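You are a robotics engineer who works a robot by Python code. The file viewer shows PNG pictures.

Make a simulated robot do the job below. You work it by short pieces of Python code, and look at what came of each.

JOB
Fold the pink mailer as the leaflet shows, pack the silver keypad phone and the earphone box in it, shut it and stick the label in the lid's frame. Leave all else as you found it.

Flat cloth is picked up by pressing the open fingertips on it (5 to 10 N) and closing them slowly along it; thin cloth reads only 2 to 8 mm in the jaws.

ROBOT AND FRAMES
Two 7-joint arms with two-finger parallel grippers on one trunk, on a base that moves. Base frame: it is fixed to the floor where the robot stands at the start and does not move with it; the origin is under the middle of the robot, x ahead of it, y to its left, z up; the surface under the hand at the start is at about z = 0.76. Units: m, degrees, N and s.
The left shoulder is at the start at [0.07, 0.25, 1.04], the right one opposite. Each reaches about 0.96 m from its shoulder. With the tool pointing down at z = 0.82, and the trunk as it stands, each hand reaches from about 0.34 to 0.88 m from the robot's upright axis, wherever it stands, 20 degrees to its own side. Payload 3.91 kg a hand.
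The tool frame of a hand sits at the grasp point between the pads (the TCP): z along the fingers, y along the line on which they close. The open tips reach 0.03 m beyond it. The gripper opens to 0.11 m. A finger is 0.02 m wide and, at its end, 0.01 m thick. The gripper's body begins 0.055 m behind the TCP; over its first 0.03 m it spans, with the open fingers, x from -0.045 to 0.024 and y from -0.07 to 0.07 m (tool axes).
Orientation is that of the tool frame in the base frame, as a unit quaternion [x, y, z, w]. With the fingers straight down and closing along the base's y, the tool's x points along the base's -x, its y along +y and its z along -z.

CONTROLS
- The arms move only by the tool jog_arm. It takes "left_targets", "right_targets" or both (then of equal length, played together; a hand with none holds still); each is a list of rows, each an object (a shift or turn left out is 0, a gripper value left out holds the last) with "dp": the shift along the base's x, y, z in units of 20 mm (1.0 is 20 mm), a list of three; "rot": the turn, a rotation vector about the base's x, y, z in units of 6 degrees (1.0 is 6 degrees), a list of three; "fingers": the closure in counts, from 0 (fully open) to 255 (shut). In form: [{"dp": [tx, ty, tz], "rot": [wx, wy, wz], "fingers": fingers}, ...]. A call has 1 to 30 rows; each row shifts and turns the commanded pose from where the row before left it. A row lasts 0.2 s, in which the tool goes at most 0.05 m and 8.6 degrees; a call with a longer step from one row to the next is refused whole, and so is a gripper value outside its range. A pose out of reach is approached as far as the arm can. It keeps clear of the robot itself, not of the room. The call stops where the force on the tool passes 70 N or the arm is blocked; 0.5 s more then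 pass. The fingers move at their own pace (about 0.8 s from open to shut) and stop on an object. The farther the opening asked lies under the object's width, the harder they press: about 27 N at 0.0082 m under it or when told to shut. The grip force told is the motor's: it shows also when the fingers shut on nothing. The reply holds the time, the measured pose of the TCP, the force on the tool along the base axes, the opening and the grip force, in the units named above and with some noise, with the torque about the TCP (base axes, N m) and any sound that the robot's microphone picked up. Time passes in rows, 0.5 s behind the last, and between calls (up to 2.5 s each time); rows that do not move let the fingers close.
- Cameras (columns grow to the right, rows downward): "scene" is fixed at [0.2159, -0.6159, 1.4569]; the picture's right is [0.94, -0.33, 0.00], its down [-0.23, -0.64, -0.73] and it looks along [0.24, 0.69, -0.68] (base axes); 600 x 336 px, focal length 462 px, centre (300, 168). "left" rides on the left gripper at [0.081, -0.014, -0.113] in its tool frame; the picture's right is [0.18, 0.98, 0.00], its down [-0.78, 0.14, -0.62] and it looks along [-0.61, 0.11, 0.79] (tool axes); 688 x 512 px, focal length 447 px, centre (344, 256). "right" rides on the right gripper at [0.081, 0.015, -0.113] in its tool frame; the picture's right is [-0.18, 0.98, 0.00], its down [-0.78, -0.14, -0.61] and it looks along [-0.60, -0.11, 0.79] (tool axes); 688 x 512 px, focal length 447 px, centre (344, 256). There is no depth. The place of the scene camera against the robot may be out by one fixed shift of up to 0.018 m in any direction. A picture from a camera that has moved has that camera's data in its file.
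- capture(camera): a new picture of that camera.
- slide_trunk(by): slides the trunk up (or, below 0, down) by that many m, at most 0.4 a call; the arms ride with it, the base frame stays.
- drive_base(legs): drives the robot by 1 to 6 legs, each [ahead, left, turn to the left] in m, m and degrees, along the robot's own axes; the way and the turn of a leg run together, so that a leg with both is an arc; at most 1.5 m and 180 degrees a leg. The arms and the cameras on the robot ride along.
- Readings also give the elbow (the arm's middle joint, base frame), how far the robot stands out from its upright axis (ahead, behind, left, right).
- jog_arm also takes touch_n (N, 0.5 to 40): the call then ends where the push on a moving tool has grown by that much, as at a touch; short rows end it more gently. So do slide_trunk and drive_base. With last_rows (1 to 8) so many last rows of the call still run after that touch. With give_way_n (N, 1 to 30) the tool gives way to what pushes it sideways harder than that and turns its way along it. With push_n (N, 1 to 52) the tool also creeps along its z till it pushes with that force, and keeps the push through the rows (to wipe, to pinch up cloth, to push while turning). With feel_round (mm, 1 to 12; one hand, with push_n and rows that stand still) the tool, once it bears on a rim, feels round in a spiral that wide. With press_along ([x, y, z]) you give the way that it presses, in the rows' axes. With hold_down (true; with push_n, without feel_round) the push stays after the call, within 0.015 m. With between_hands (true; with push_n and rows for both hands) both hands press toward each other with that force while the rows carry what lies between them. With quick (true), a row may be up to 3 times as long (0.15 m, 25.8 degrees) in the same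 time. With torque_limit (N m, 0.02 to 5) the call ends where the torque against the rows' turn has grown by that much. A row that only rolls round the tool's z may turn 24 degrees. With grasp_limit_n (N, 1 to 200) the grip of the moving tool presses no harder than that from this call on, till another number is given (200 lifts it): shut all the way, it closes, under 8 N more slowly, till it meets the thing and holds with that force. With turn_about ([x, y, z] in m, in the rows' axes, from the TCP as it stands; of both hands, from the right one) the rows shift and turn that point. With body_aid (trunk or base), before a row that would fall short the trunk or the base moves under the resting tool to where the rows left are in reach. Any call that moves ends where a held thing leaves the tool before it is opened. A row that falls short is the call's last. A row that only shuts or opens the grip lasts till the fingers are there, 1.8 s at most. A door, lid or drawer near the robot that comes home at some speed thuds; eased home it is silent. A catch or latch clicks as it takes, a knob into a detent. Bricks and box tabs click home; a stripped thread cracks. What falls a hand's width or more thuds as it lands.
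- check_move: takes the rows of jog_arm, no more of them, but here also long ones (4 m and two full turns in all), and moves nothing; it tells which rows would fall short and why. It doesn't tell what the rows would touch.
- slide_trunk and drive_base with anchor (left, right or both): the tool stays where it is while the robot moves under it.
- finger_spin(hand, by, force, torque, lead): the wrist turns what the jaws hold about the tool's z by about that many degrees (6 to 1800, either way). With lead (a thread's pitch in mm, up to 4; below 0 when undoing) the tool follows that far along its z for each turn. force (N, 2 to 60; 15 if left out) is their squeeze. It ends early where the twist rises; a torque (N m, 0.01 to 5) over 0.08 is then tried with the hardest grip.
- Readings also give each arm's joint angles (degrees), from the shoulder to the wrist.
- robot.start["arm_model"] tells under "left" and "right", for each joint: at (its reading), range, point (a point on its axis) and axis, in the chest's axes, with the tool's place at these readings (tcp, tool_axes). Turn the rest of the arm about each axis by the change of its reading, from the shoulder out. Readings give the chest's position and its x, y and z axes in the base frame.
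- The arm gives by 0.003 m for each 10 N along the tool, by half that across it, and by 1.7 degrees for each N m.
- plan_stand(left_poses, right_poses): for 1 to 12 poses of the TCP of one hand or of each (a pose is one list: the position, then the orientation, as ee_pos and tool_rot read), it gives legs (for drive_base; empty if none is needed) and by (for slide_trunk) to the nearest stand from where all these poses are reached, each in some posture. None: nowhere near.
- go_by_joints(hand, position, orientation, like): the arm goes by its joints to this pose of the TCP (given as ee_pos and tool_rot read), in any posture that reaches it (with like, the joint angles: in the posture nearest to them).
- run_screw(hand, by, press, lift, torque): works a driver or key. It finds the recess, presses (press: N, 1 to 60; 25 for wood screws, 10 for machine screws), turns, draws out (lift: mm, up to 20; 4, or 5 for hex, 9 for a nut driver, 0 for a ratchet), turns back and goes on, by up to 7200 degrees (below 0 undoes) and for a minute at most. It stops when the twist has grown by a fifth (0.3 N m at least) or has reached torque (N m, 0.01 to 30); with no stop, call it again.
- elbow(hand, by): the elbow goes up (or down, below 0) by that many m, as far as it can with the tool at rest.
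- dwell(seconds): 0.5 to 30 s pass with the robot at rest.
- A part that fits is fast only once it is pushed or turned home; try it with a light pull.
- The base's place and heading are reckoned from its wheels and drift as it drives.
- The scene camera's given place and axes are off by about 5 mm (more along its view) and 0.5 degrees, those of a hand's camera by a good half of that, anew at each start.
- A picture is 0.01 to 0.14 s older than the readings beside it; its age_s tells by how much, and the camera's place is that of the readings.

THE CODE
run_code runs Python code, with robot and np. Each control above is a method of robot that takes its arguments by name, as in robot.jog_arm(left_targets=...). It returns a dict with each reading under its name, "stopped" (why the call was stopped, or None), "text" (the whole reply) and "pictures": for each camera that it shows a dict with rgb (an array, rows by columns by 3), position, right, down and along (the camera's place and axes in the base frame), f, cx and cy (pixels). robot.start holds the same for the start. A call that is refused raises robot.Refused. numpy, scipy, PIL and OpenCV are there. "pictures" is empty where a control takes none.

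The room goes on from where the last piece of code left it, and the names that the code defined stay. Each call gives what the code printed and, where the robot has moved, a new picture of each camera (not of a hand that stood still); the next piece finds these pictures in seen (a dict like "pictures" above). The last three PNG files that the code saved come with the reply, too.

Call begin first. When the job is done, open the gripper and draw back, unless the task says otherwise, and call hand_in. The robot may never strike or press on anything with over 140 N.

Request:
begin()

```text
The code runs in /workdir/runs/start0.
t: 0.0
left_ee_pos: [0.5001, -0.0082, 0.932]
left_tool_rot: [0.0, 1.0, 0.001, 0.0]
left_contact_force: [-0.2, -0.9, -0.8]
left_torque: [0.01, -0.04, 0.02]
left_width: 0.11
left_gripper_force: 0.2
left_joint angles: [78.2, 13.7, -63.7, 104.2, 83.7, -115.3, 86.4]
left_elbow: [0.4547, 0.3262, 0.9687]
right_ee_pos: [0.4171, -0.3983, 0.9686]
right_tool_rot: [0.0, 1.0, 0.001, -0.001]
right_contact_force: [-0.3, -0.3, 0.1]
right_torque: [0.0, 0.03, 0.01]
right_width: 0.1099
right_gripper_force: 0.1
right_joint angles: [61.7, 75.3, -36.5, 125.0, -80.6, 115.1, -131.5]
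right_elbow: [0.177, -0.6349, 1.0014]
trunk travel left (down, up): [-0.475, 0.465]
robot x, y, heading: [-0.0005, -0.0019, 0.2]
stands out: [0.546, 0.29, 0.398, 0.717]
chest position: [0.0039, -0.0022, 1.0388]
chest axes: [[1.0, 0.0, -0.0034], [0.0, 1.0, 0.0016], [0.0034, -0.0016, 1.0]]
at 0 s; pictures: scene, right, left
```

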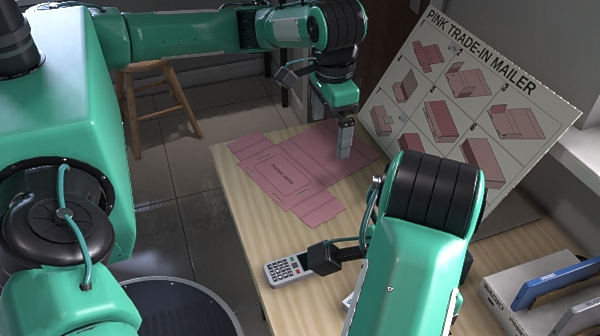

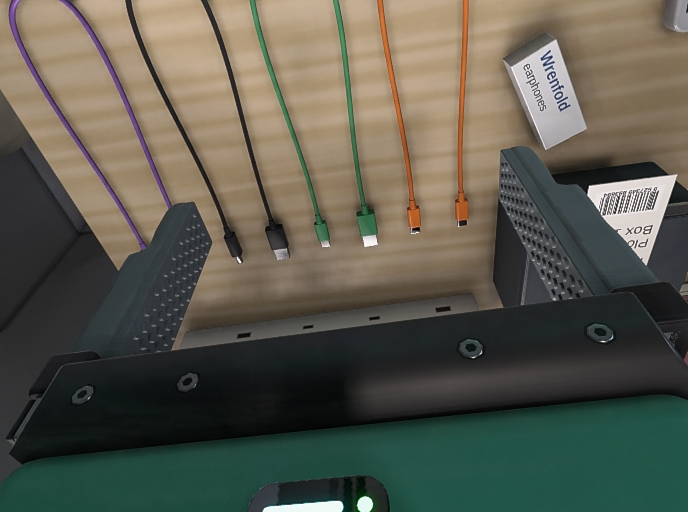

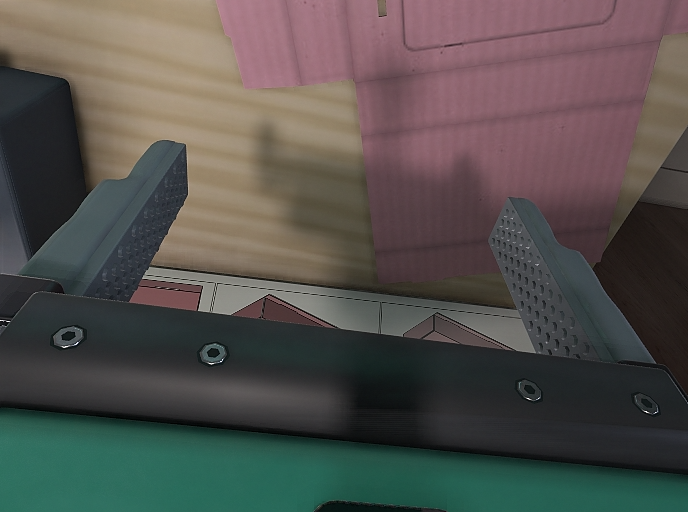

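```python
from PIL import Image
import cv2, json
s=robot.start
print(s.keys())
print(s['arm_model'])
for k,p in s['pictures'].items():
    print(k,{a:b for a,b in p.items() if a!='rgb'})
im=s['pictures']['scene']['rgb']
Image.fromarray(im).resize((1800,1008),Image.LANCZOS).save('a.png')
Image.fromarray(im[0:230,350:600]).resize((1250,1150),Image.LANCZOS).save('b.png')
```

```text
dict_keys(['stopped', 'text', 't', 'left_ee_pos', 'left_tool_rot', 'left_contact_force', 'left_torque', 'left_width', 'left_gripper_force', 'left_joint angles', 'left_elbow', 'right_ee_pos', 'right_tool_rot', 'right_contact_force', 'right_torque', 'right_width', 'right_gripper_force', 'right_joint angles', 'right_elbow', 'trunk travel left (down, up)', 'robot x, y, heading', 'stands out', 'chest position', 'chest axes', 'pictures', 'arm_model'])
{'left': {'at': [78.22, 13.69, -63.68, 104.19, 83.71, -115.27, 86.38], 'range': [[-66.0, 170.0], [-23.0, 147.0], [-147.0, 147.0], [2.0, 144.0], [-164.0, 164.0], [-115.0, 115.0], [-172.0, 172.0]], 'point': [[0.0664, 0.176, 0.0003], [0.0664, 0.2516, 0.0002], [0.1807, 0.28, -0.0233], [0.4531, 0.3287, -0.0702], [0.4795, 0.2223, -0.0213], [0.4932, -0.0046, 0.0867], [0.4935, -0.0047, 0.0317]], 'axis': [[0.0, -1.0, 0.0016], [0.2009, 0.0015, 0.9796], [-0.9518, -0.2363, 0.1955], [-0.0773, -0.4322, -0.8985], [-0.0545, 0.9017, -0.429], [-0.998, -0.063, -0.0057], [-0.0058, 0.0021, 1.0]], 'slides': [False, False, False, False, False, False, False], 'tcp': [0.4943, -0.005, -0.1033], 'tool_axes': [[-1.0, 0.0001, -0.0058], [0.0002, 1.0, -0.0021], [0.0058, -0.0021, -1.0]]}, 'right': {'at': [61.7, 75.27, -36.49, 124.97, -80.57, 115.12, -131.52], 'range': [[-66.0, 170.0], [-23.0, 147.0], [-147.0, 147.0], [2.0, 144.0], [-164.0, 164.0], [-115.0, 115.0], [-172.0, 172.0]], 'point':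 [[0.0664, -0.1728, 0.0008], [0.0664, -0.2484, 0.0009], [0.0933, -0.3645, -0.0132], [0.1738, -0.6323, -0.0376], [0.2584, -0.566, 0.016], [0.4088, -0.3952, 0.1234], [0.4091, -0.3953, 0.0684]], 'axis': [[0.0, -1.0, 0.0016], [-0.4711, -0.0014, -0.8821], [0.2242, -0.9673, -0.1183], [-0.4057, -0.203, 0.8912], [0.5976, 0.6788, 0.4267], [-0.7487, 0.6629, -0.006], [0.0061, -0.0022, -1.0]], 'slides': [False, False, False, False, False, False, False], 'tcp': [0.41, -0.3956, -0.0666], 'tool_axes': [[-1.0, 0.0001, -0.0061], [0.0001, 1.0, -0.0022], [0.0061, -0.0022, -1.0]]}}
scene {'position': array([ 0.2159, -0.6159,  1.4569]), 'right': array([ 0.9435, -0.3315,  0.    ]), 'down': array([-0.2253, -0.6412, -0.7336]), 'along': array([ 0.2432,  0.6921, -0.6796]), 'f': 461.6, 'cx': 300.0, 'cy': 168.0, 'age_s': 0.016}
right {'position': array([ 0.3363, -0.3848,  1.0798]), 'right': array([1.808e-01, 9.835e-01, 1.000e-04]), 'down': array([ 0.776 , -0.1427,  0.6144]), 'along': array([ 0.6043, -0.111 , -0.789 ]), 'f': 447.4, 'cx': 344.0, 'cy': 256.0, 'age_s': 0.02}
left {'position': array([ 0.4203, -0.0235,  1.0466]), 'right': array([-1.778e-01,  9.841e-01,  4.000e-04]), 'down': array([0.7757, 0.1399, 0.6154]), 'along': array([ 0.6055,  0.1097, -0.7883]), 'f': 447.4, 'cx': 344.0, 'cy': 256.0, 'age_s': 0.038}
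at 0 s; pictures: a.png, b.png
```

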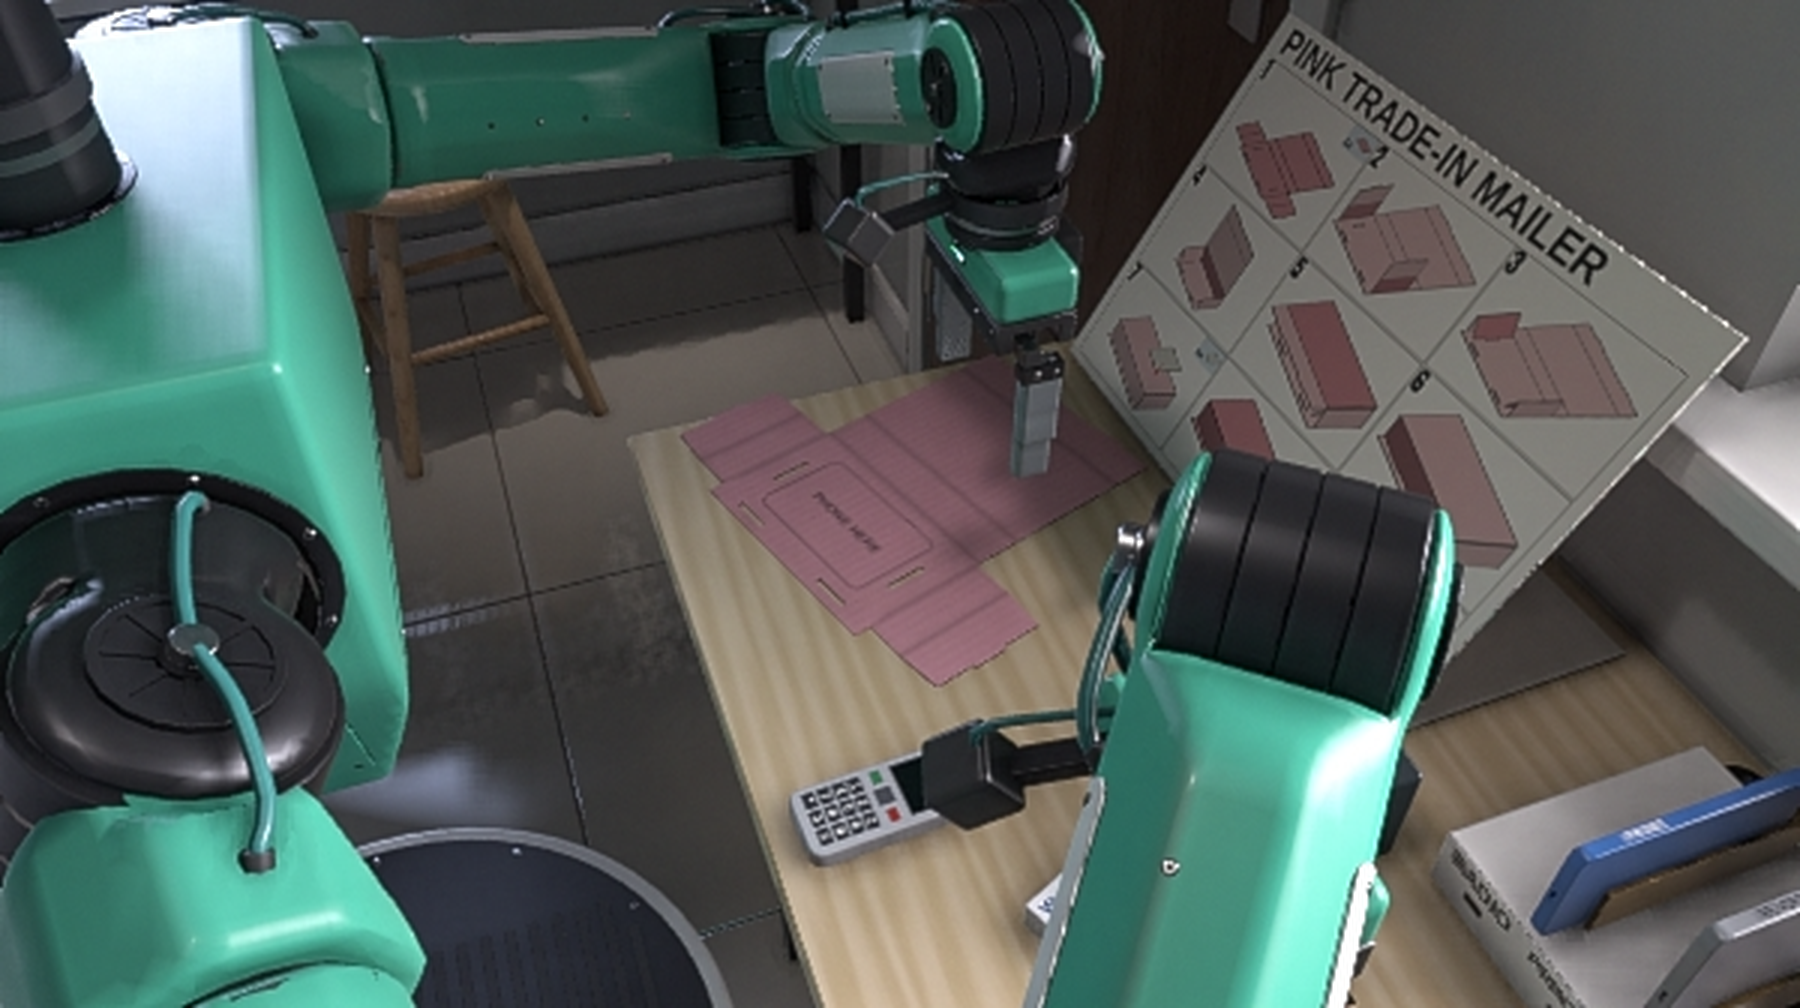

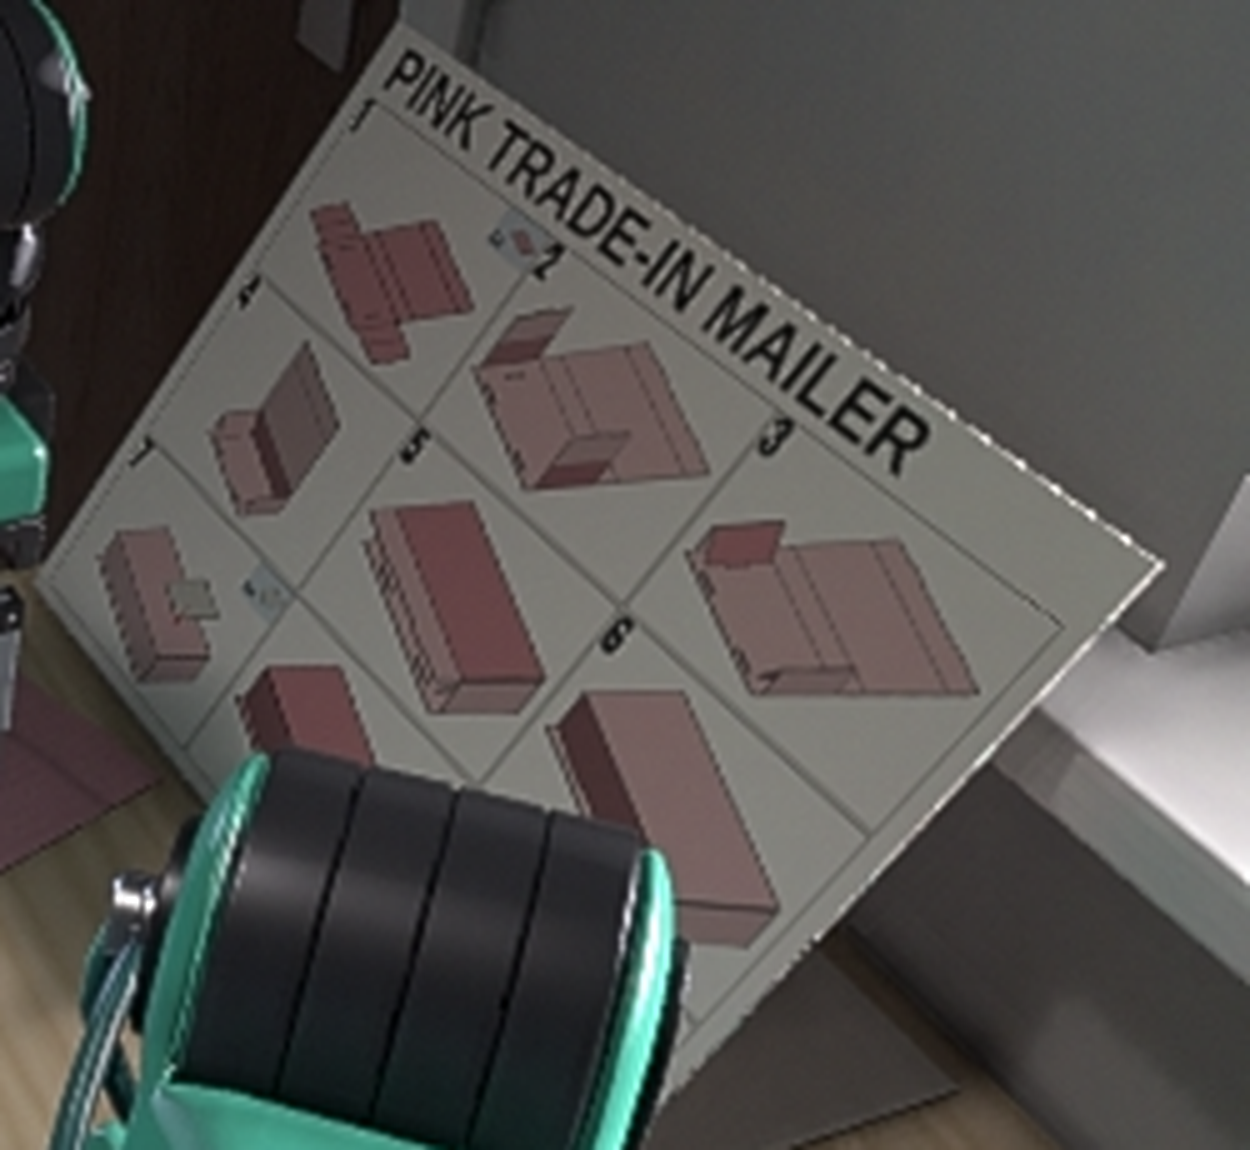

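```python
from scipy.spatial.transform import Rotation as R, Slerp
np.set_printoptions(precision=4,suppress=True,linewidth=160)
ST={'last':robot.start}
PIC=dict(robot.start['pictures'])
def ray(p,u,v):
    d=np.array(p['along'])+np.array(p['right'])*(u-p['cx'])/p['f']+np.array(p['down'])*(v-p['cy'])/p['f']
    return np.array(p['position']),d/np.linalg.norm(d)
def bp(p,u,v,z=0.76):
    o,d=ray(p,u,v); return o+d*(z-o[2])/d[2]
def proj(p,X):
    d=np.array(X)-p['position']; zz=d@p['along']
    return np.stack([p['cx']+p['f']*(d@p['right'])/zz,p['cy']+p['f']*(d@p['down'])/zz],-1)
def tri(*obs):
    A=np.zeros((3,3));b=np.zeros(3)
    for p,u,v in obs:
        o,d=ray(p,u,v);M=np.eye(3)-np.outer(d,d);A+=M;b+=M@o
    X=np.linalg.solve(A,b)
    return X,[np.round(proj(p,X)-[u,v],1) for p,u,v in obs]
sc=PIC['scene']
for n,(u,v) in dict(tabcorner=(628,440),A=(683,436),B=(778,393),C=(938,686),D=(1038,628),E=(712,490),F=(855,636),G=(1150,466),H=(985,360),leafL=(1072,347),leafR=(1440,680),phone=(850,820),eb=(1045,905)).items():
    print(n,bp(sc,u/3,v/3))
for n,(u,v) in dict(a=(245,88),b=(354,81),c=(376,283),d=(602,262),e=(662,36),leaf=(300,280),leaf2=(510,308)).items():
    print(n,bp(PIC['left'],u,v))
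```

```text
tabcorner [0.2896 0.2333 0.76  ]
A [0.3311 0.2239 0.76  ]
B [0.4159 0.2515 0.76  ]
C [ 0.431  -0.0782  0.76  ]
D [ 0.5124 -0.0533  0.76  ]
E [0.3376 0.155  0.76  ]
F [ 0.3935 -0.0192  0.76  ]
G [0.6594 0.0708 0.76  ]
H [0.5908 0.2371 0.76  ]
leafL [0.6668 0.2296 0.76  ]
leafR [ 0.7411 -0.1819  0.76  ]
phone [ 0.3457 -0.157   0.76  ]
eb [ 0.4321 -0.2474  0.76  ]
a [ 0.5197 -0.0686  0.76  ]
b [ 0.5033 -0.0021  0.76  ]
c [0.6643 0.0484 0.76  ]
d [0.609  0.2261 0.76  ]
e [0.446  0.1711 0.76  ]
leaf [ 0.6725 -0.0158  0.76  ]
leaf2 [0.6721 0.1729 0.76  ]
at 0 s; pictures: none, as the robot has not moved
```

```python
def upd(r):
    ST['last']=r
    for k,v in r.items():
        if k not in('pictures',): ST[k]=v
    for k,p in r.get('pictures',{}).items(): PIC[k]=p
    return r
upd(robot.start)
def P(h): return np.array(ST[h+'_ee_pos'])
def Q(h): return R.from_quat(ST[h+'_tool_rot'])
def F(h): return np.array(ST[h+'_contact_force'])
DOWN=R.from_quat([0,1,0,0])
def ori(yaw=0,pitch=0,roll=0):
    # pitch>0: fingers lean to point toward +x (before yaw); roll>0: fingers point toward +y (before yaw)
    return R.from_euler('z',yaw,degrees=True)*R.from_euler('x',roll,degrees=True)*R.from_euler('y',-pitch,degrees=True)*DOWN
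def rep(r,hs=('left','right')):
    s='t=%.1f stop=%s'%(r['t'],r['stopped'])
    for h in hs:
        if h+'_ee_pos' in r:
            s+='\n %s p=%s z=%s F=%s T=%s w=%.4f g=%.1f'%(h[0],np.array(r[h+'_ee_pos']),np.round(R.from_quat(r[h+'_tool_rot']).as_matrix()[:,2],3),r[h+'_contact_force'],r[h+'_torque'],r[h+'_width'],r[h+'_gripper_force'])
    for l in r['text'].split('\n'):
        if any(w in l.lower() for w in('sound','click','thud','short','heard','note','felt','snap')): s+='\n  !'+l
    print(s)
def mkrows(p0,q0,wps,step=0.03,astep=6,n=None):
    rows=[]
    for wp in wps:
        p1,q1=wp[0],wp[1]
        p1=p0 if p1 is None else np.array(p1,float); q1=q0 if q1 is None else q1
        rv=(q1*q0.inv()).as_rotvec(degrees=True)
        k=n or max(1,int(np.ceil(max(np.linalg.norm(p1-p0)/step,np.linalg.norm(rv)/astep)-1e-6)))
        for i in range(k):
            row={'dp':[float(x) for x in (p1-p0)/k/0.02],'rot':[float(x) for x in rv/k/6]}
            if len(wp)>2 and wp[2] is not None: row['fingers']=int(wp[2])
            rows.append(row)
        p0,q0=p1,q1
    return rows
def run(h,rows,quiet=False,**kw):
    for i in range(0,len(rows),30):
        r=upd(robot.jog_arm(**{h+'_targets':rows[i:i+30]},**kw))
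        if r['stopped']: break
    if not quiet or r['stopped']: rep(r,(h,))
    return r
def go(h,p=None,q=None,f=None,step=0.03,astep=6,quiet=False,**kw):
    return run(h,mkrows(P(h),Q(h),[(p,q,f)],step,astep),quiet,**kw)
def path(h,wps,step=0.03,astep=6,quiet=False,**kw):
    return run(h,mkrows(P(h),Q(h),wps,step,astep),quiet,**kw)
def chk(h,wps):
    r=robot.check_move(**{h+'_targets':mkrows(P(h),Q(h),wps,n=1)})
    print(r['text']); return r
def save(name,im,s=1,box=None):
    if isinstance(im,dict): im=im['rgb']
    if box: im=im[box[1]:box[3],box[0]:box[2]]
    Image.fromarray(im).resize((int(im.shape[1]*s),int(im.shape[0]*s)),Image.LANCZOS).save(name)
chk('left',[([0.42,0.0,1.0],ori(-8,20))])
r=go('left',[0.42,0.0,1.0],ori(-8,20))
print(r['text'])
```

```text
every row is in reach
t=1.9 stop=None
 l p=[0.4175 0.0013 1.0014] z=[ 0.338 -0.052 -0.94 ] F=[0.6, -0.4, 0.4] T=[0.0, 0.0, -0.01] w=0.1100 g=0.0
t: 1.9
left_ee_pos: [0.4175, 0.0013, 1.0014]
left_tool_rot: [0.071, 0.982, -0.014, 0.173]
left_contact_force: [0.6, -0.4, 0.4]
left_torque: [0.0, 0.0, -0.01]
left_width: 0.11
left_gripper_force: 0.0
left_joint angles: [104.2, 20.2, -78.1, 124.7, 90.4, -98.3, 96.3]
left_elbow: [0.4387, 0.3708, 1.1379]
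right_ee_pos: [0.4173, -0.3984, 0.9686]
right_tool_rot: [0.0, 1.0, 0.001, -0.002]
right_contact_force: [-0.6, -0.3, 0.6]
right_torque: [-0.01, 0.01, -0.02]
right_width: 0.1099
right_gripper_force: 0.0
right_joint angles: [62.1, 75.3, -36.9, 124.8, -80.5, 115.1, -131.6]
right_elbow: [0.178, -0.6349, 1.0014]
left joints allow a turn about the tool's z of: [260.0, -70.0]
trunk travel left (down, up): [-0.475, 0.465]
robot x, y, heading: [-0.0005, -0.0019, 0.2]
stands out: [0.52, 0.29, 0.439, 0.717]
chest position: [0.0035, -0.0012, 1.0402]
chest axes: [[1.0, 0.0, -0.0031], [0.0, 1.0, 0.0014], [0.0031, -0.0014, 1.0]]
at 2 s; pictures: scene, left
```

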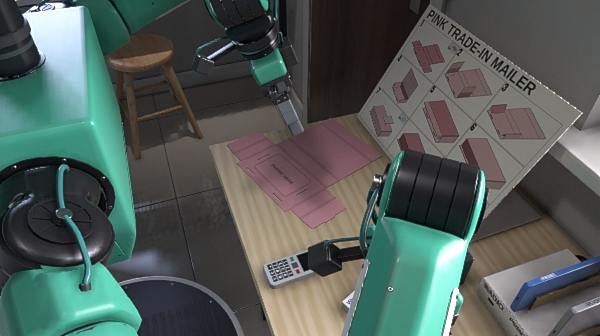

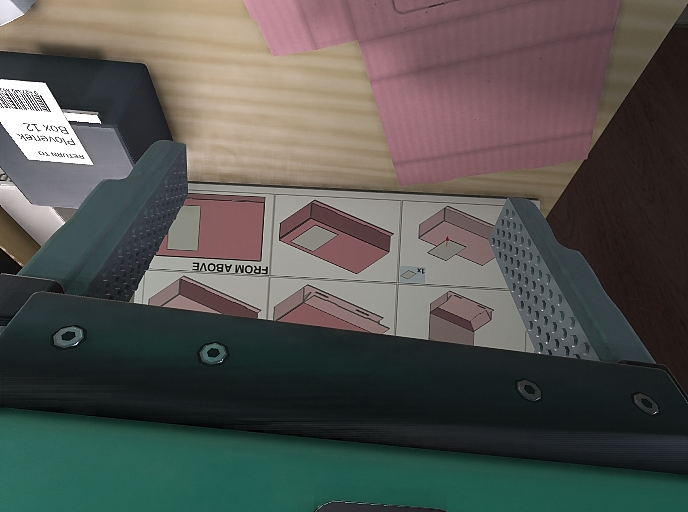

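```python
chk('left',[([0.50,0.03,1.06],ori(-10,50))])
r=go('left',[0.50,0.03,1.06],ori(-10,50))
save('a.png',PIC['left']['rgb'][::-1,::-1][150:],2.5)
```

```text
every row is in reach
t=4.3 stop=None
 l p=[0.501  0.0292 1.0602] z=[ 0.752 -0.129 -0.646] F=[-0.6, 0.7, -0.4] T=[0.01, 0.01, 0.02] w=0.1100 g=0.0
at 4 s; pictures: scene, left, a.png
```

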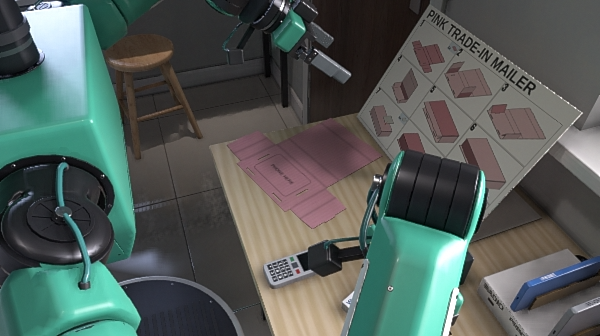

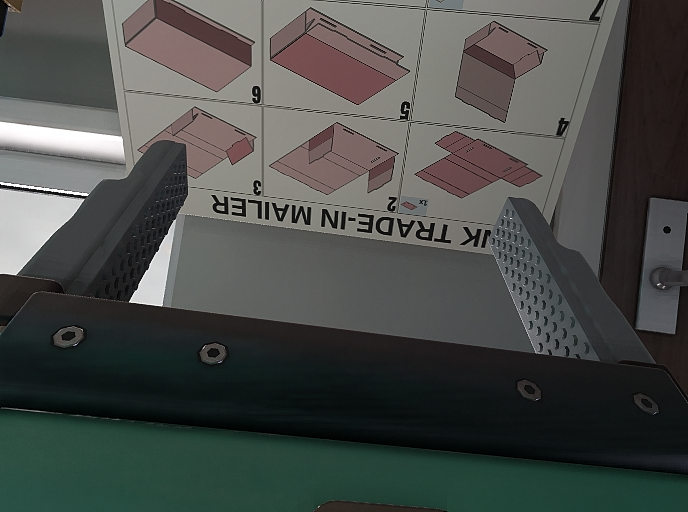

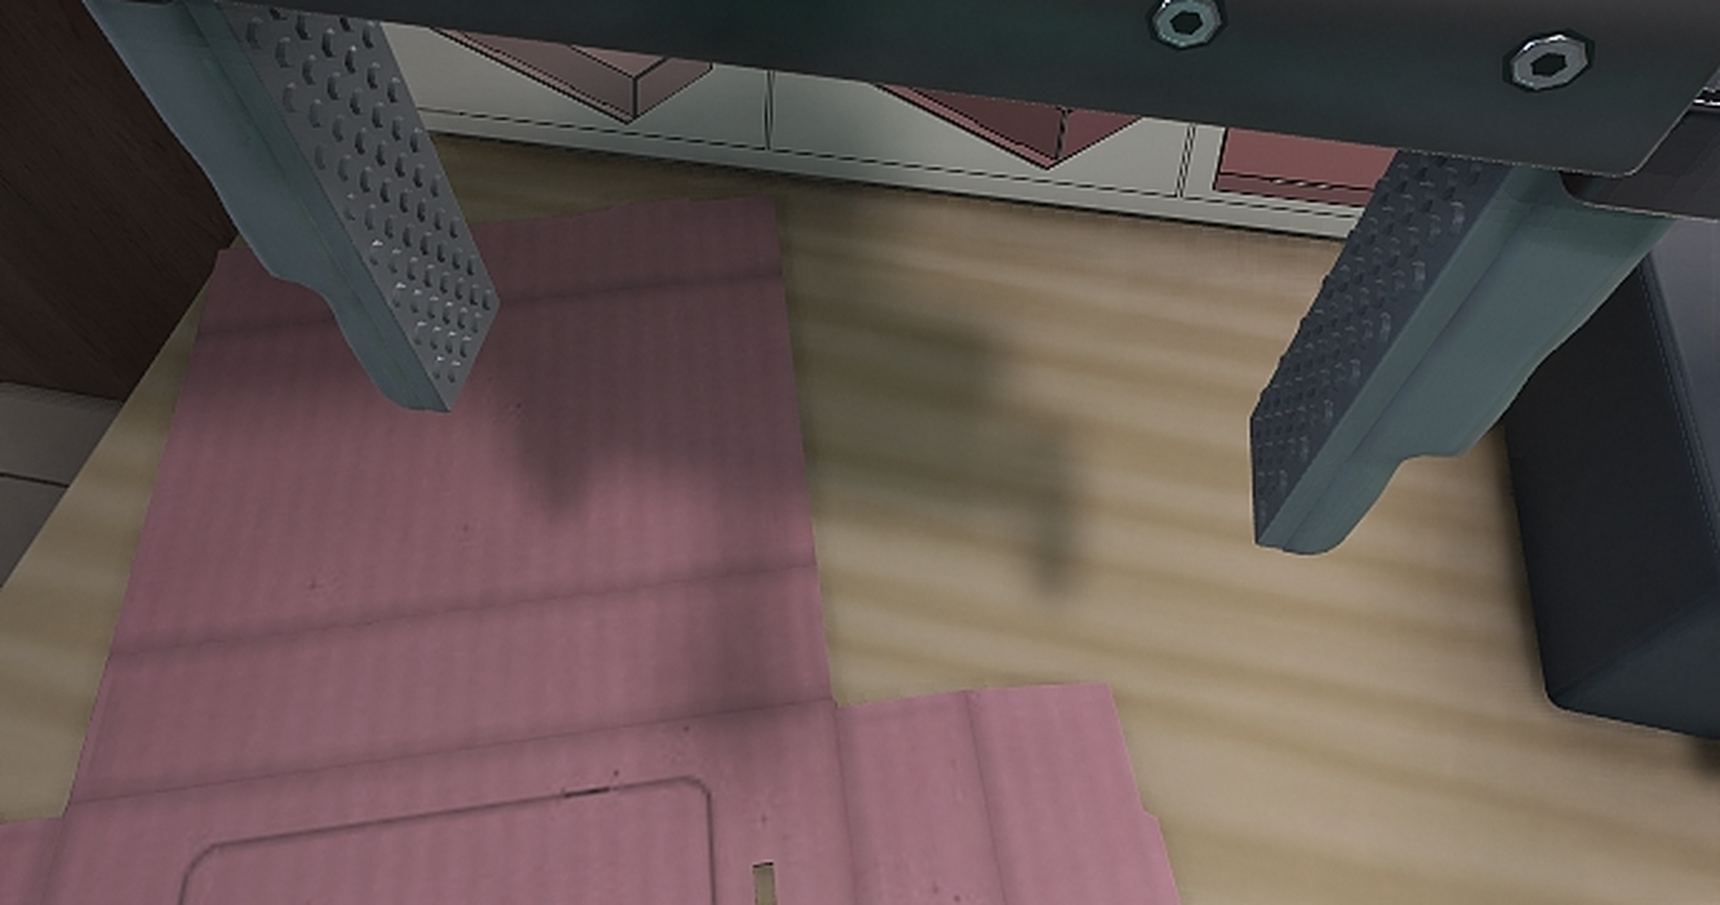

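```python
def cap(c):
    r=robot.capture(camera=c); p=r['pictures'][c]; PIC[c]=p; return p
def flip(p): return p['rgb'][::-1,::-1]
L1=cap('left')
go('left',[0.60,0.07,1.03],ori(-10,48))
L2=cap('left'); save('a.png',flip(L2)[200:],2.6)
go('left',[0.60,-0.06,1.03],ori(-10,48))
L3=cap('left'); save('b.png',flip(L3)[200:],2.6)
go('left',[0.55,0.0,0.94],ori(-10,45))
L4=cap('left'); save('c.png',flip(L4)[200:],2.6)
```

```text
t=5.6 stop=None
 l p=[0.5989 0.0735 1.0301] z=[ 0.736 -0.134 -0.664] F=[0.8, 0.8, 0.4] T=[0.0, 0.02, 0.01] w=0.1100 g=0.0
t=7.8 stop=None
 l p=[ 0.601  -0.0625  1.0305] z=[ 0.73  -0.118 -0.673] F=[0.8, 0.9, -0.9] T=[0.0, -0.02, 0.0] w=0.1100 g=0.0
t=9.3 stop=None
 l p=[ 0.5488 -0.0021  0.9395] z=[ 0.695 -0.13  -0.707] F=[-0.6, -0.4, 0.7] T=[-0.05, -0.02, 0.0] w=0.1100 g=0.1
at 9 s; pictures: scene, left, a.png, b.png, c.png
```

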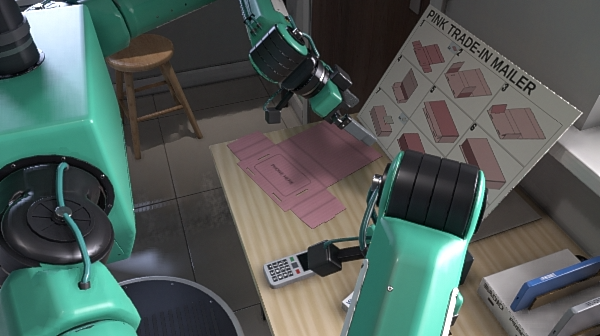

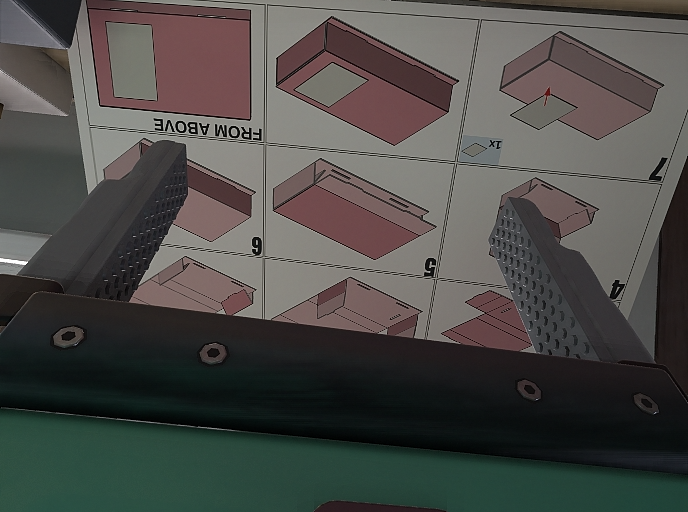

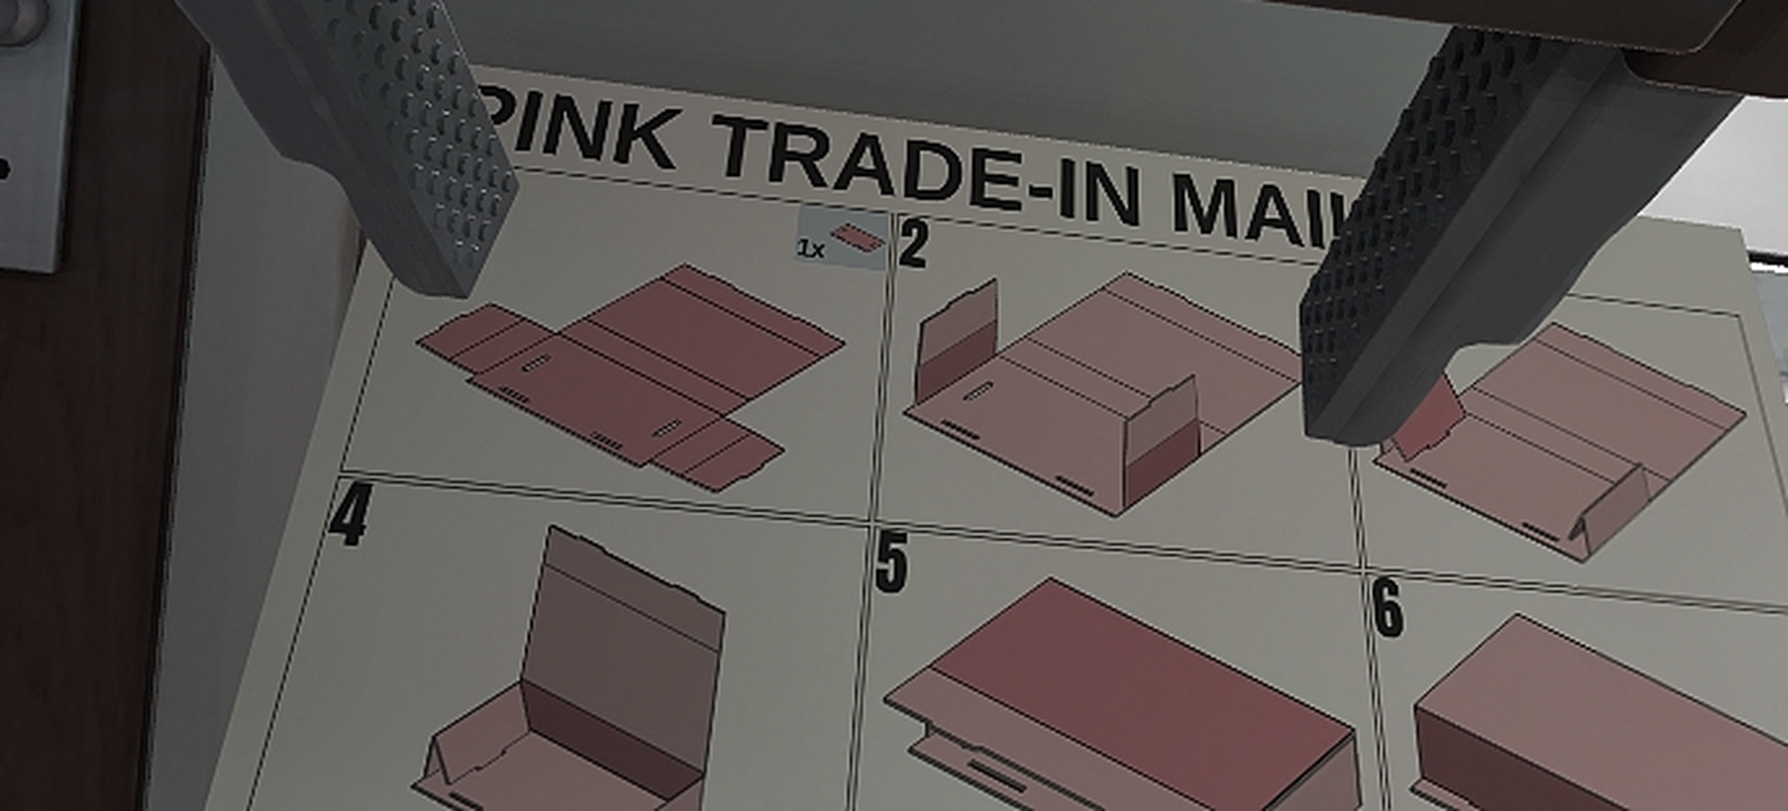

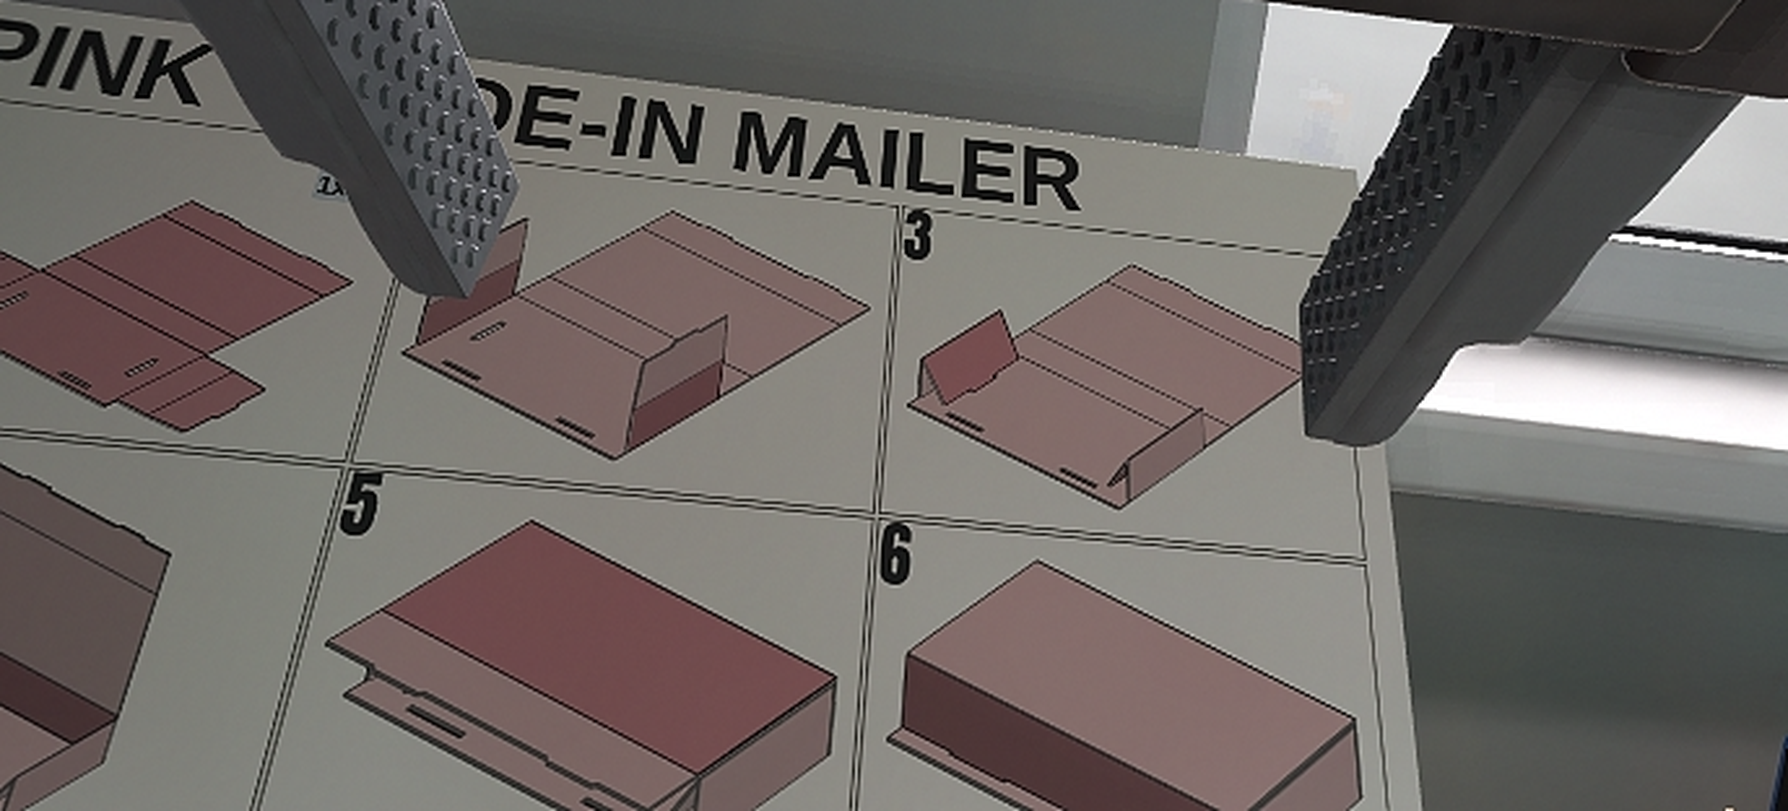

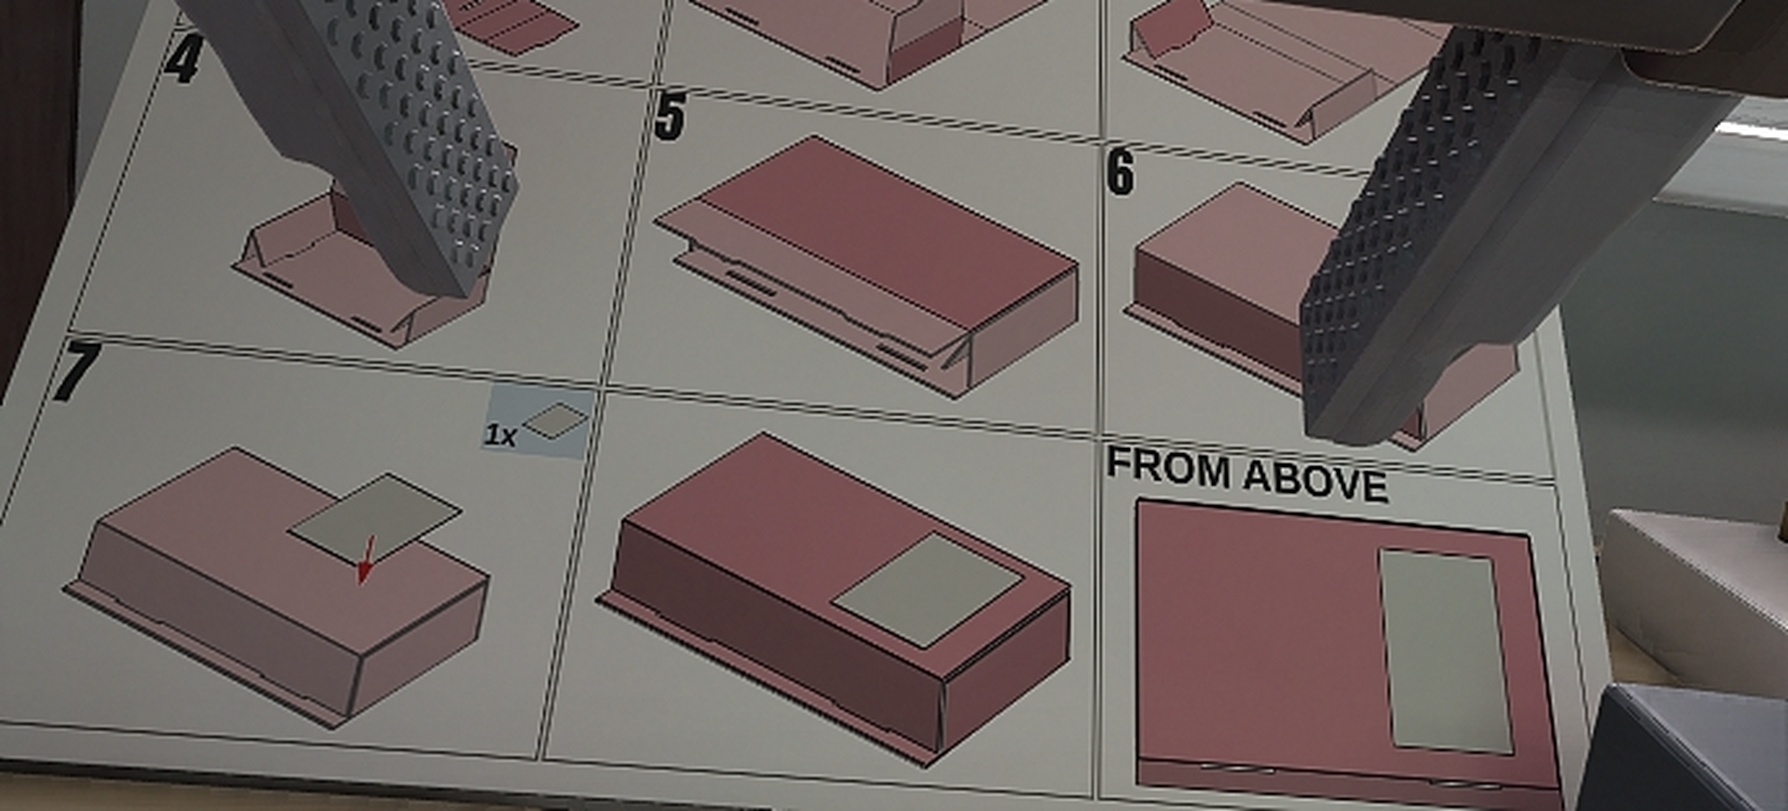

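```python
def ortho(p,x0,x1,y0,y1,z=0.76,res=0.0004,grid=0.05):
    # image up = +x, image left = +y
    xs=np.arange(x1,x0,-res); ys=np.arange(y1,y0,-res)
    X,Y=np.meshgrid(xs,ys,indexing='ij')
    uv=proj(p,np.stack([X,Y,np.full_like(X,z)],-1)).astype(np.float32)
    im=cv2.remap(np.ascontiguousarray(p['rgb']),uv[...,0]-0.5,uv[...,1]-0.5,cv2.INTER_CUBIC)
    if grid:
        for x in np.arange(np.ceil(x0/grid)*grid,x1,grid):
            r=int(round((x1-x)/res)); cv2.line(im,(0,r),(12,r),(255,255,0),1); cv2.putText(im,'%.2f'%x,(14,r+4),0,0.45,(255,255,0),1)
            for y in np.arange(np.ceil(y0/grid)*grid,y1,grid):
                c=int(round((y1-y)/res)); cv2.drawMarker(im,(c,r),(0,255,255),0,6,1)
        for y in np.arange(np.ceil(y0/grid)*grid,y1,grid):
            c=int(round((y1-y)/res)); cv2.putText(im,'%.2f'%y,(c-16,14),0,0.45,(255,255,0),1)
    return im
path('left',[([0.47,0.08,1.0],ori(-10,10)),([0.42,0.10,1.08],ori(-10,-10))])
S1=cap('left'); save('a.png',ortho(S1,0.26,0.72,-0.22,0.30))
go('left',[0.40,0.09,0.97],ori(0,-15))
S2=cap('left'); save('b.png',ortho(S2,0.28,0.60,-0.14,0.28,res=0.0003))
```

```text
t=11.8 stop=None
 l p=[0.421  0.1009 1.0821] z=[-0.171  0.03  -0.985] F=[-0.7, 0.7, 0.8] T=[-0.02, 0.0, -0.03] w=0.1100 g=0.0
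t=13.0 stop=None
 l p=[0.3995 0.0902 0.9681] z=[-0.264  0.001 -0.965] F=[0.1, 1.0, 0.3] T=[0.01, -0.01, 0.0] w=0.1100 g=0.0
at 13 s; pictures: scene, left, a.png, b.png
```

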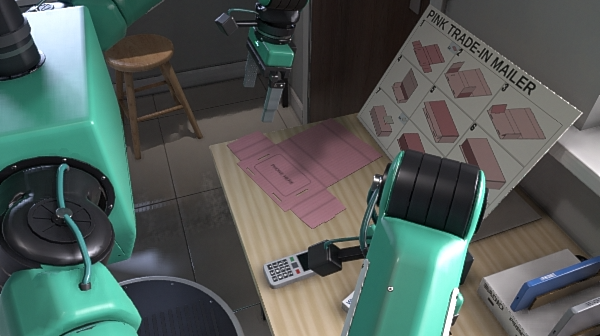

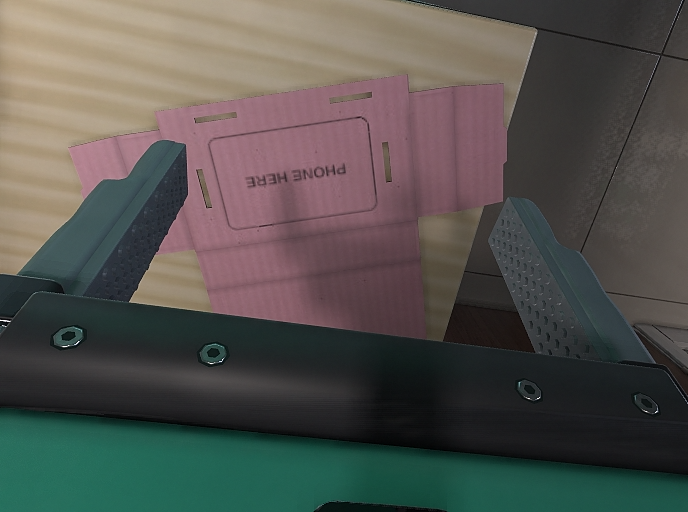

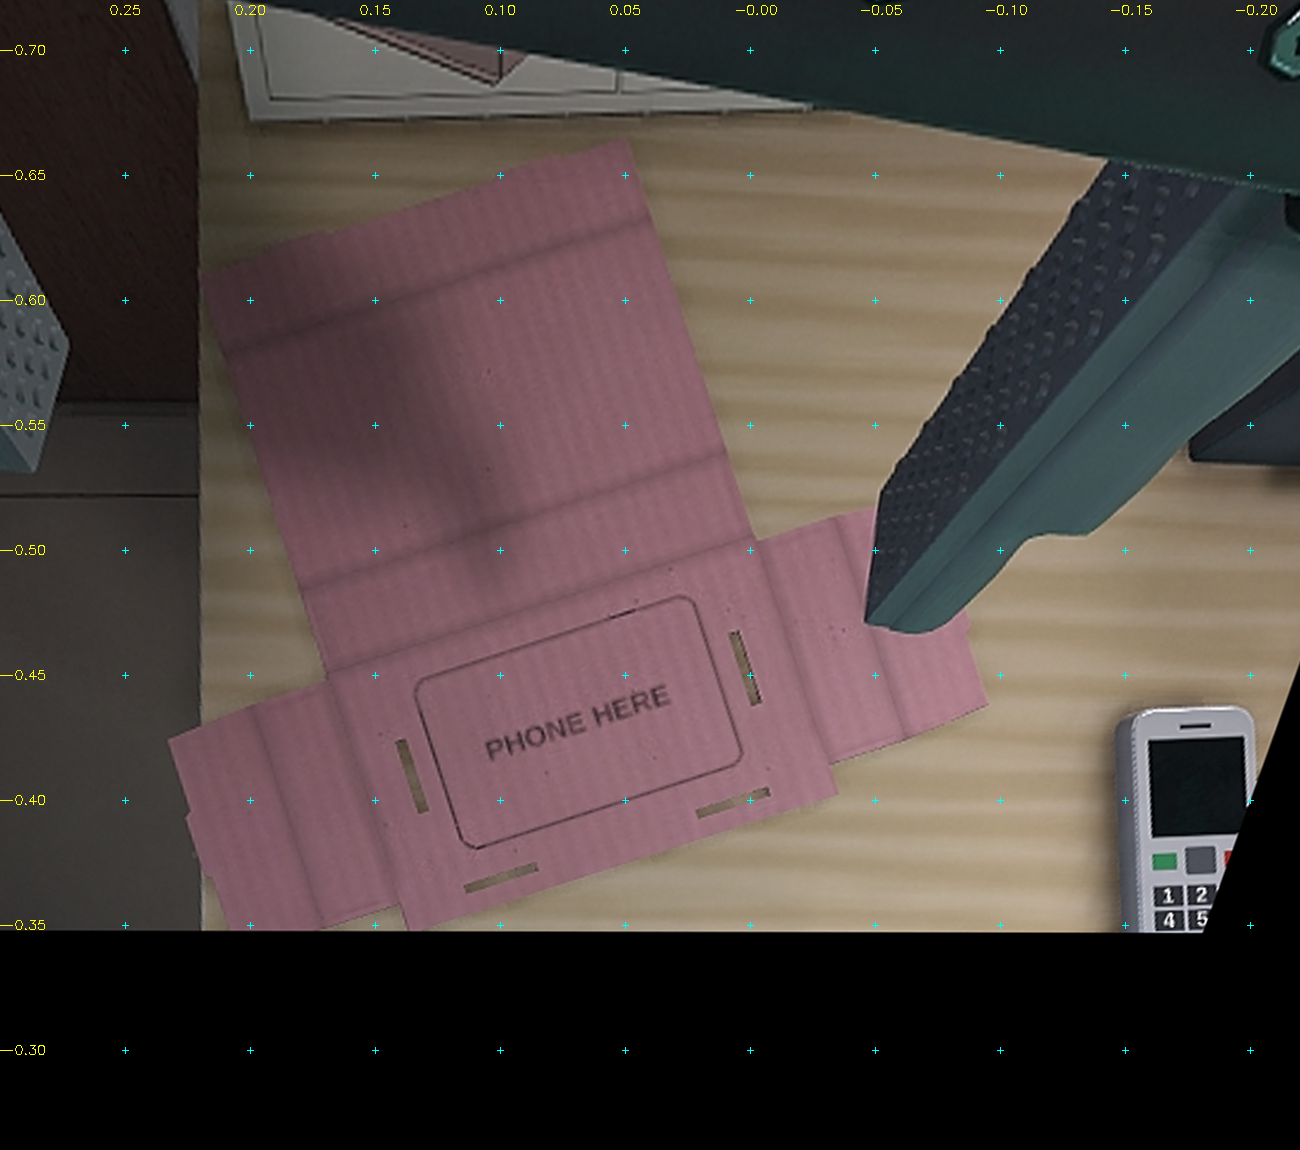

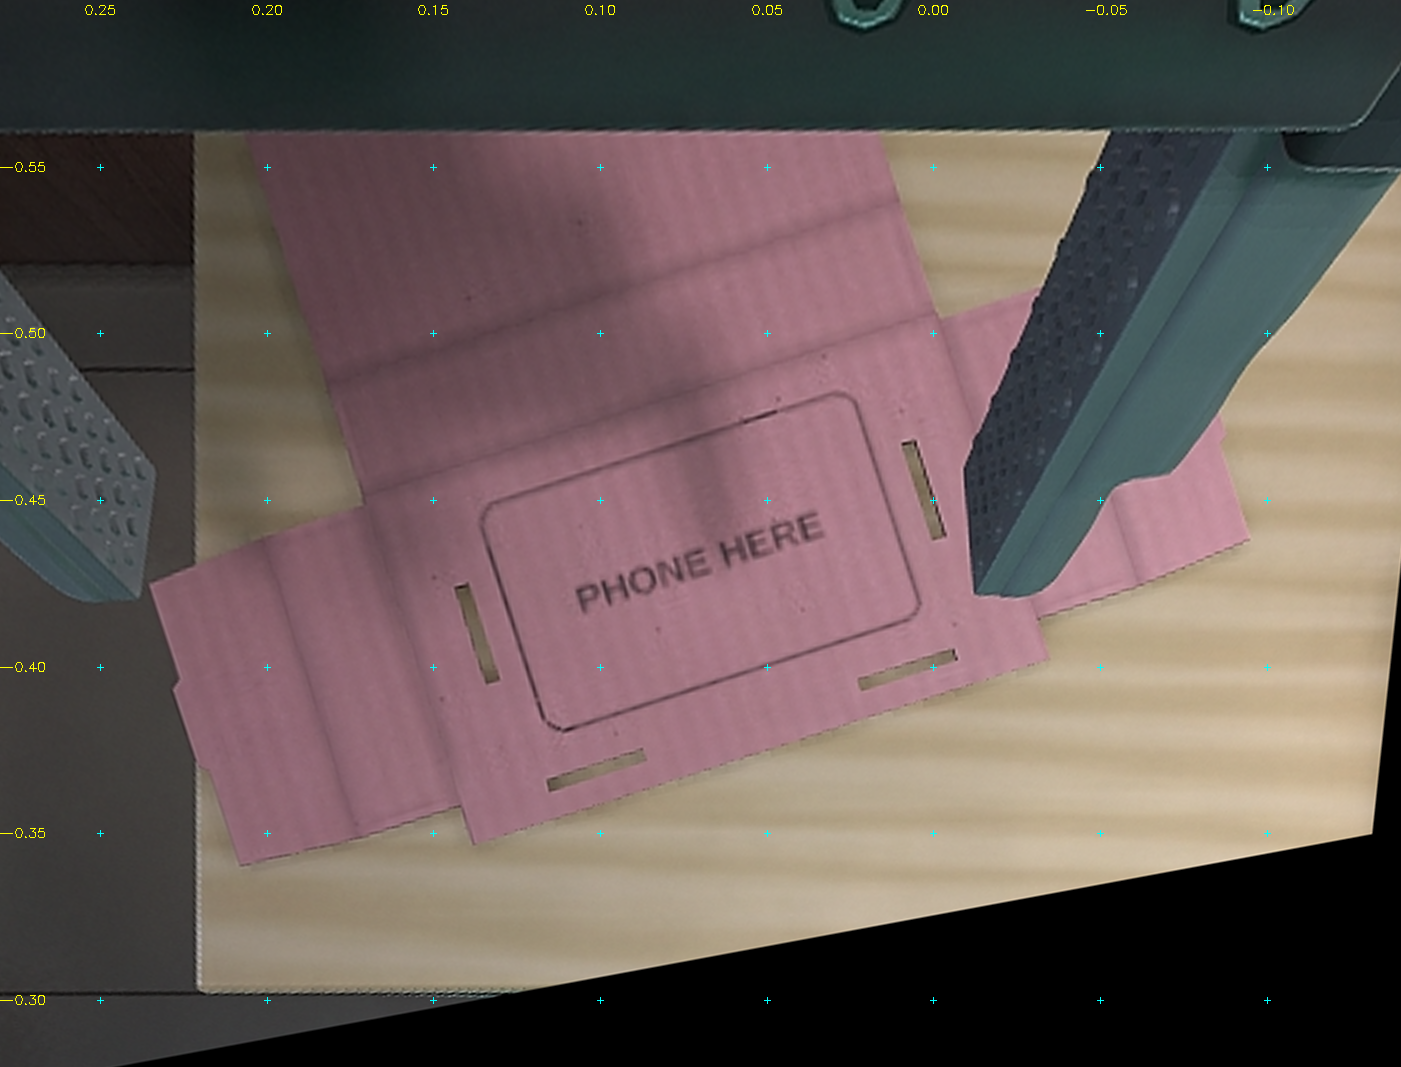

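```python
go('left',[0.47,0.0,0.90],ori(35,25))
S3=cap('left'); save('a.png',flip(S3)[180:],2.4)
go('left',[0.47,-0.02,0.90],ori(-20,22))
S4=cap('left'); save('b.png',flip(S4)[180:],2.4)
go('left',[0.45,0.1,1.0],ori(0,0))
go('right',[0.43,-0.28,1.08],ori(10,-10))
S5=cap('right'); save('c.png',ortho(S5,0.28,0.75,-0.55,0.0))
```

```text
t=15.3 stop=None
 l p=[0.4733 0.0014 0.8999] z=[ 0.352  0.246 -0.903] F=[-0.8, -0.3, -0.1] T=[-0.02, -0.03, 0.05] w=0.1100 g=0.1
t=17.7 stop=None
 l p=[ 0.4678 -0.0202  0.899 ] z=[ 0.35  -0.129 -0.928] F=[-0.3, -1.2, 0.1] T=[-0.01, 0.03, -0.01] w=0.1100 g=0.0
t=19.2 stop=None
 l p=[0.4518 0.0996 1.0024] z=[ 0.002 -0.004 -1.   ] F=[0.0, -0.1, 0.8] T=[-0.01, 0.02, 0.0] w=0.1100 g=0.0
t=21.5 stop=None
 r p=[ 0.4297 -0.2802  1.0829] z=[-0.163 -0.036 -0.986] F=[-0.1, 0.4, 0.1] T=[0.0, 0.0, 0.04] w=0.1099 g=0.0
at 22 s; pictures: scene, right, left, a.png, b.png, c.png
```

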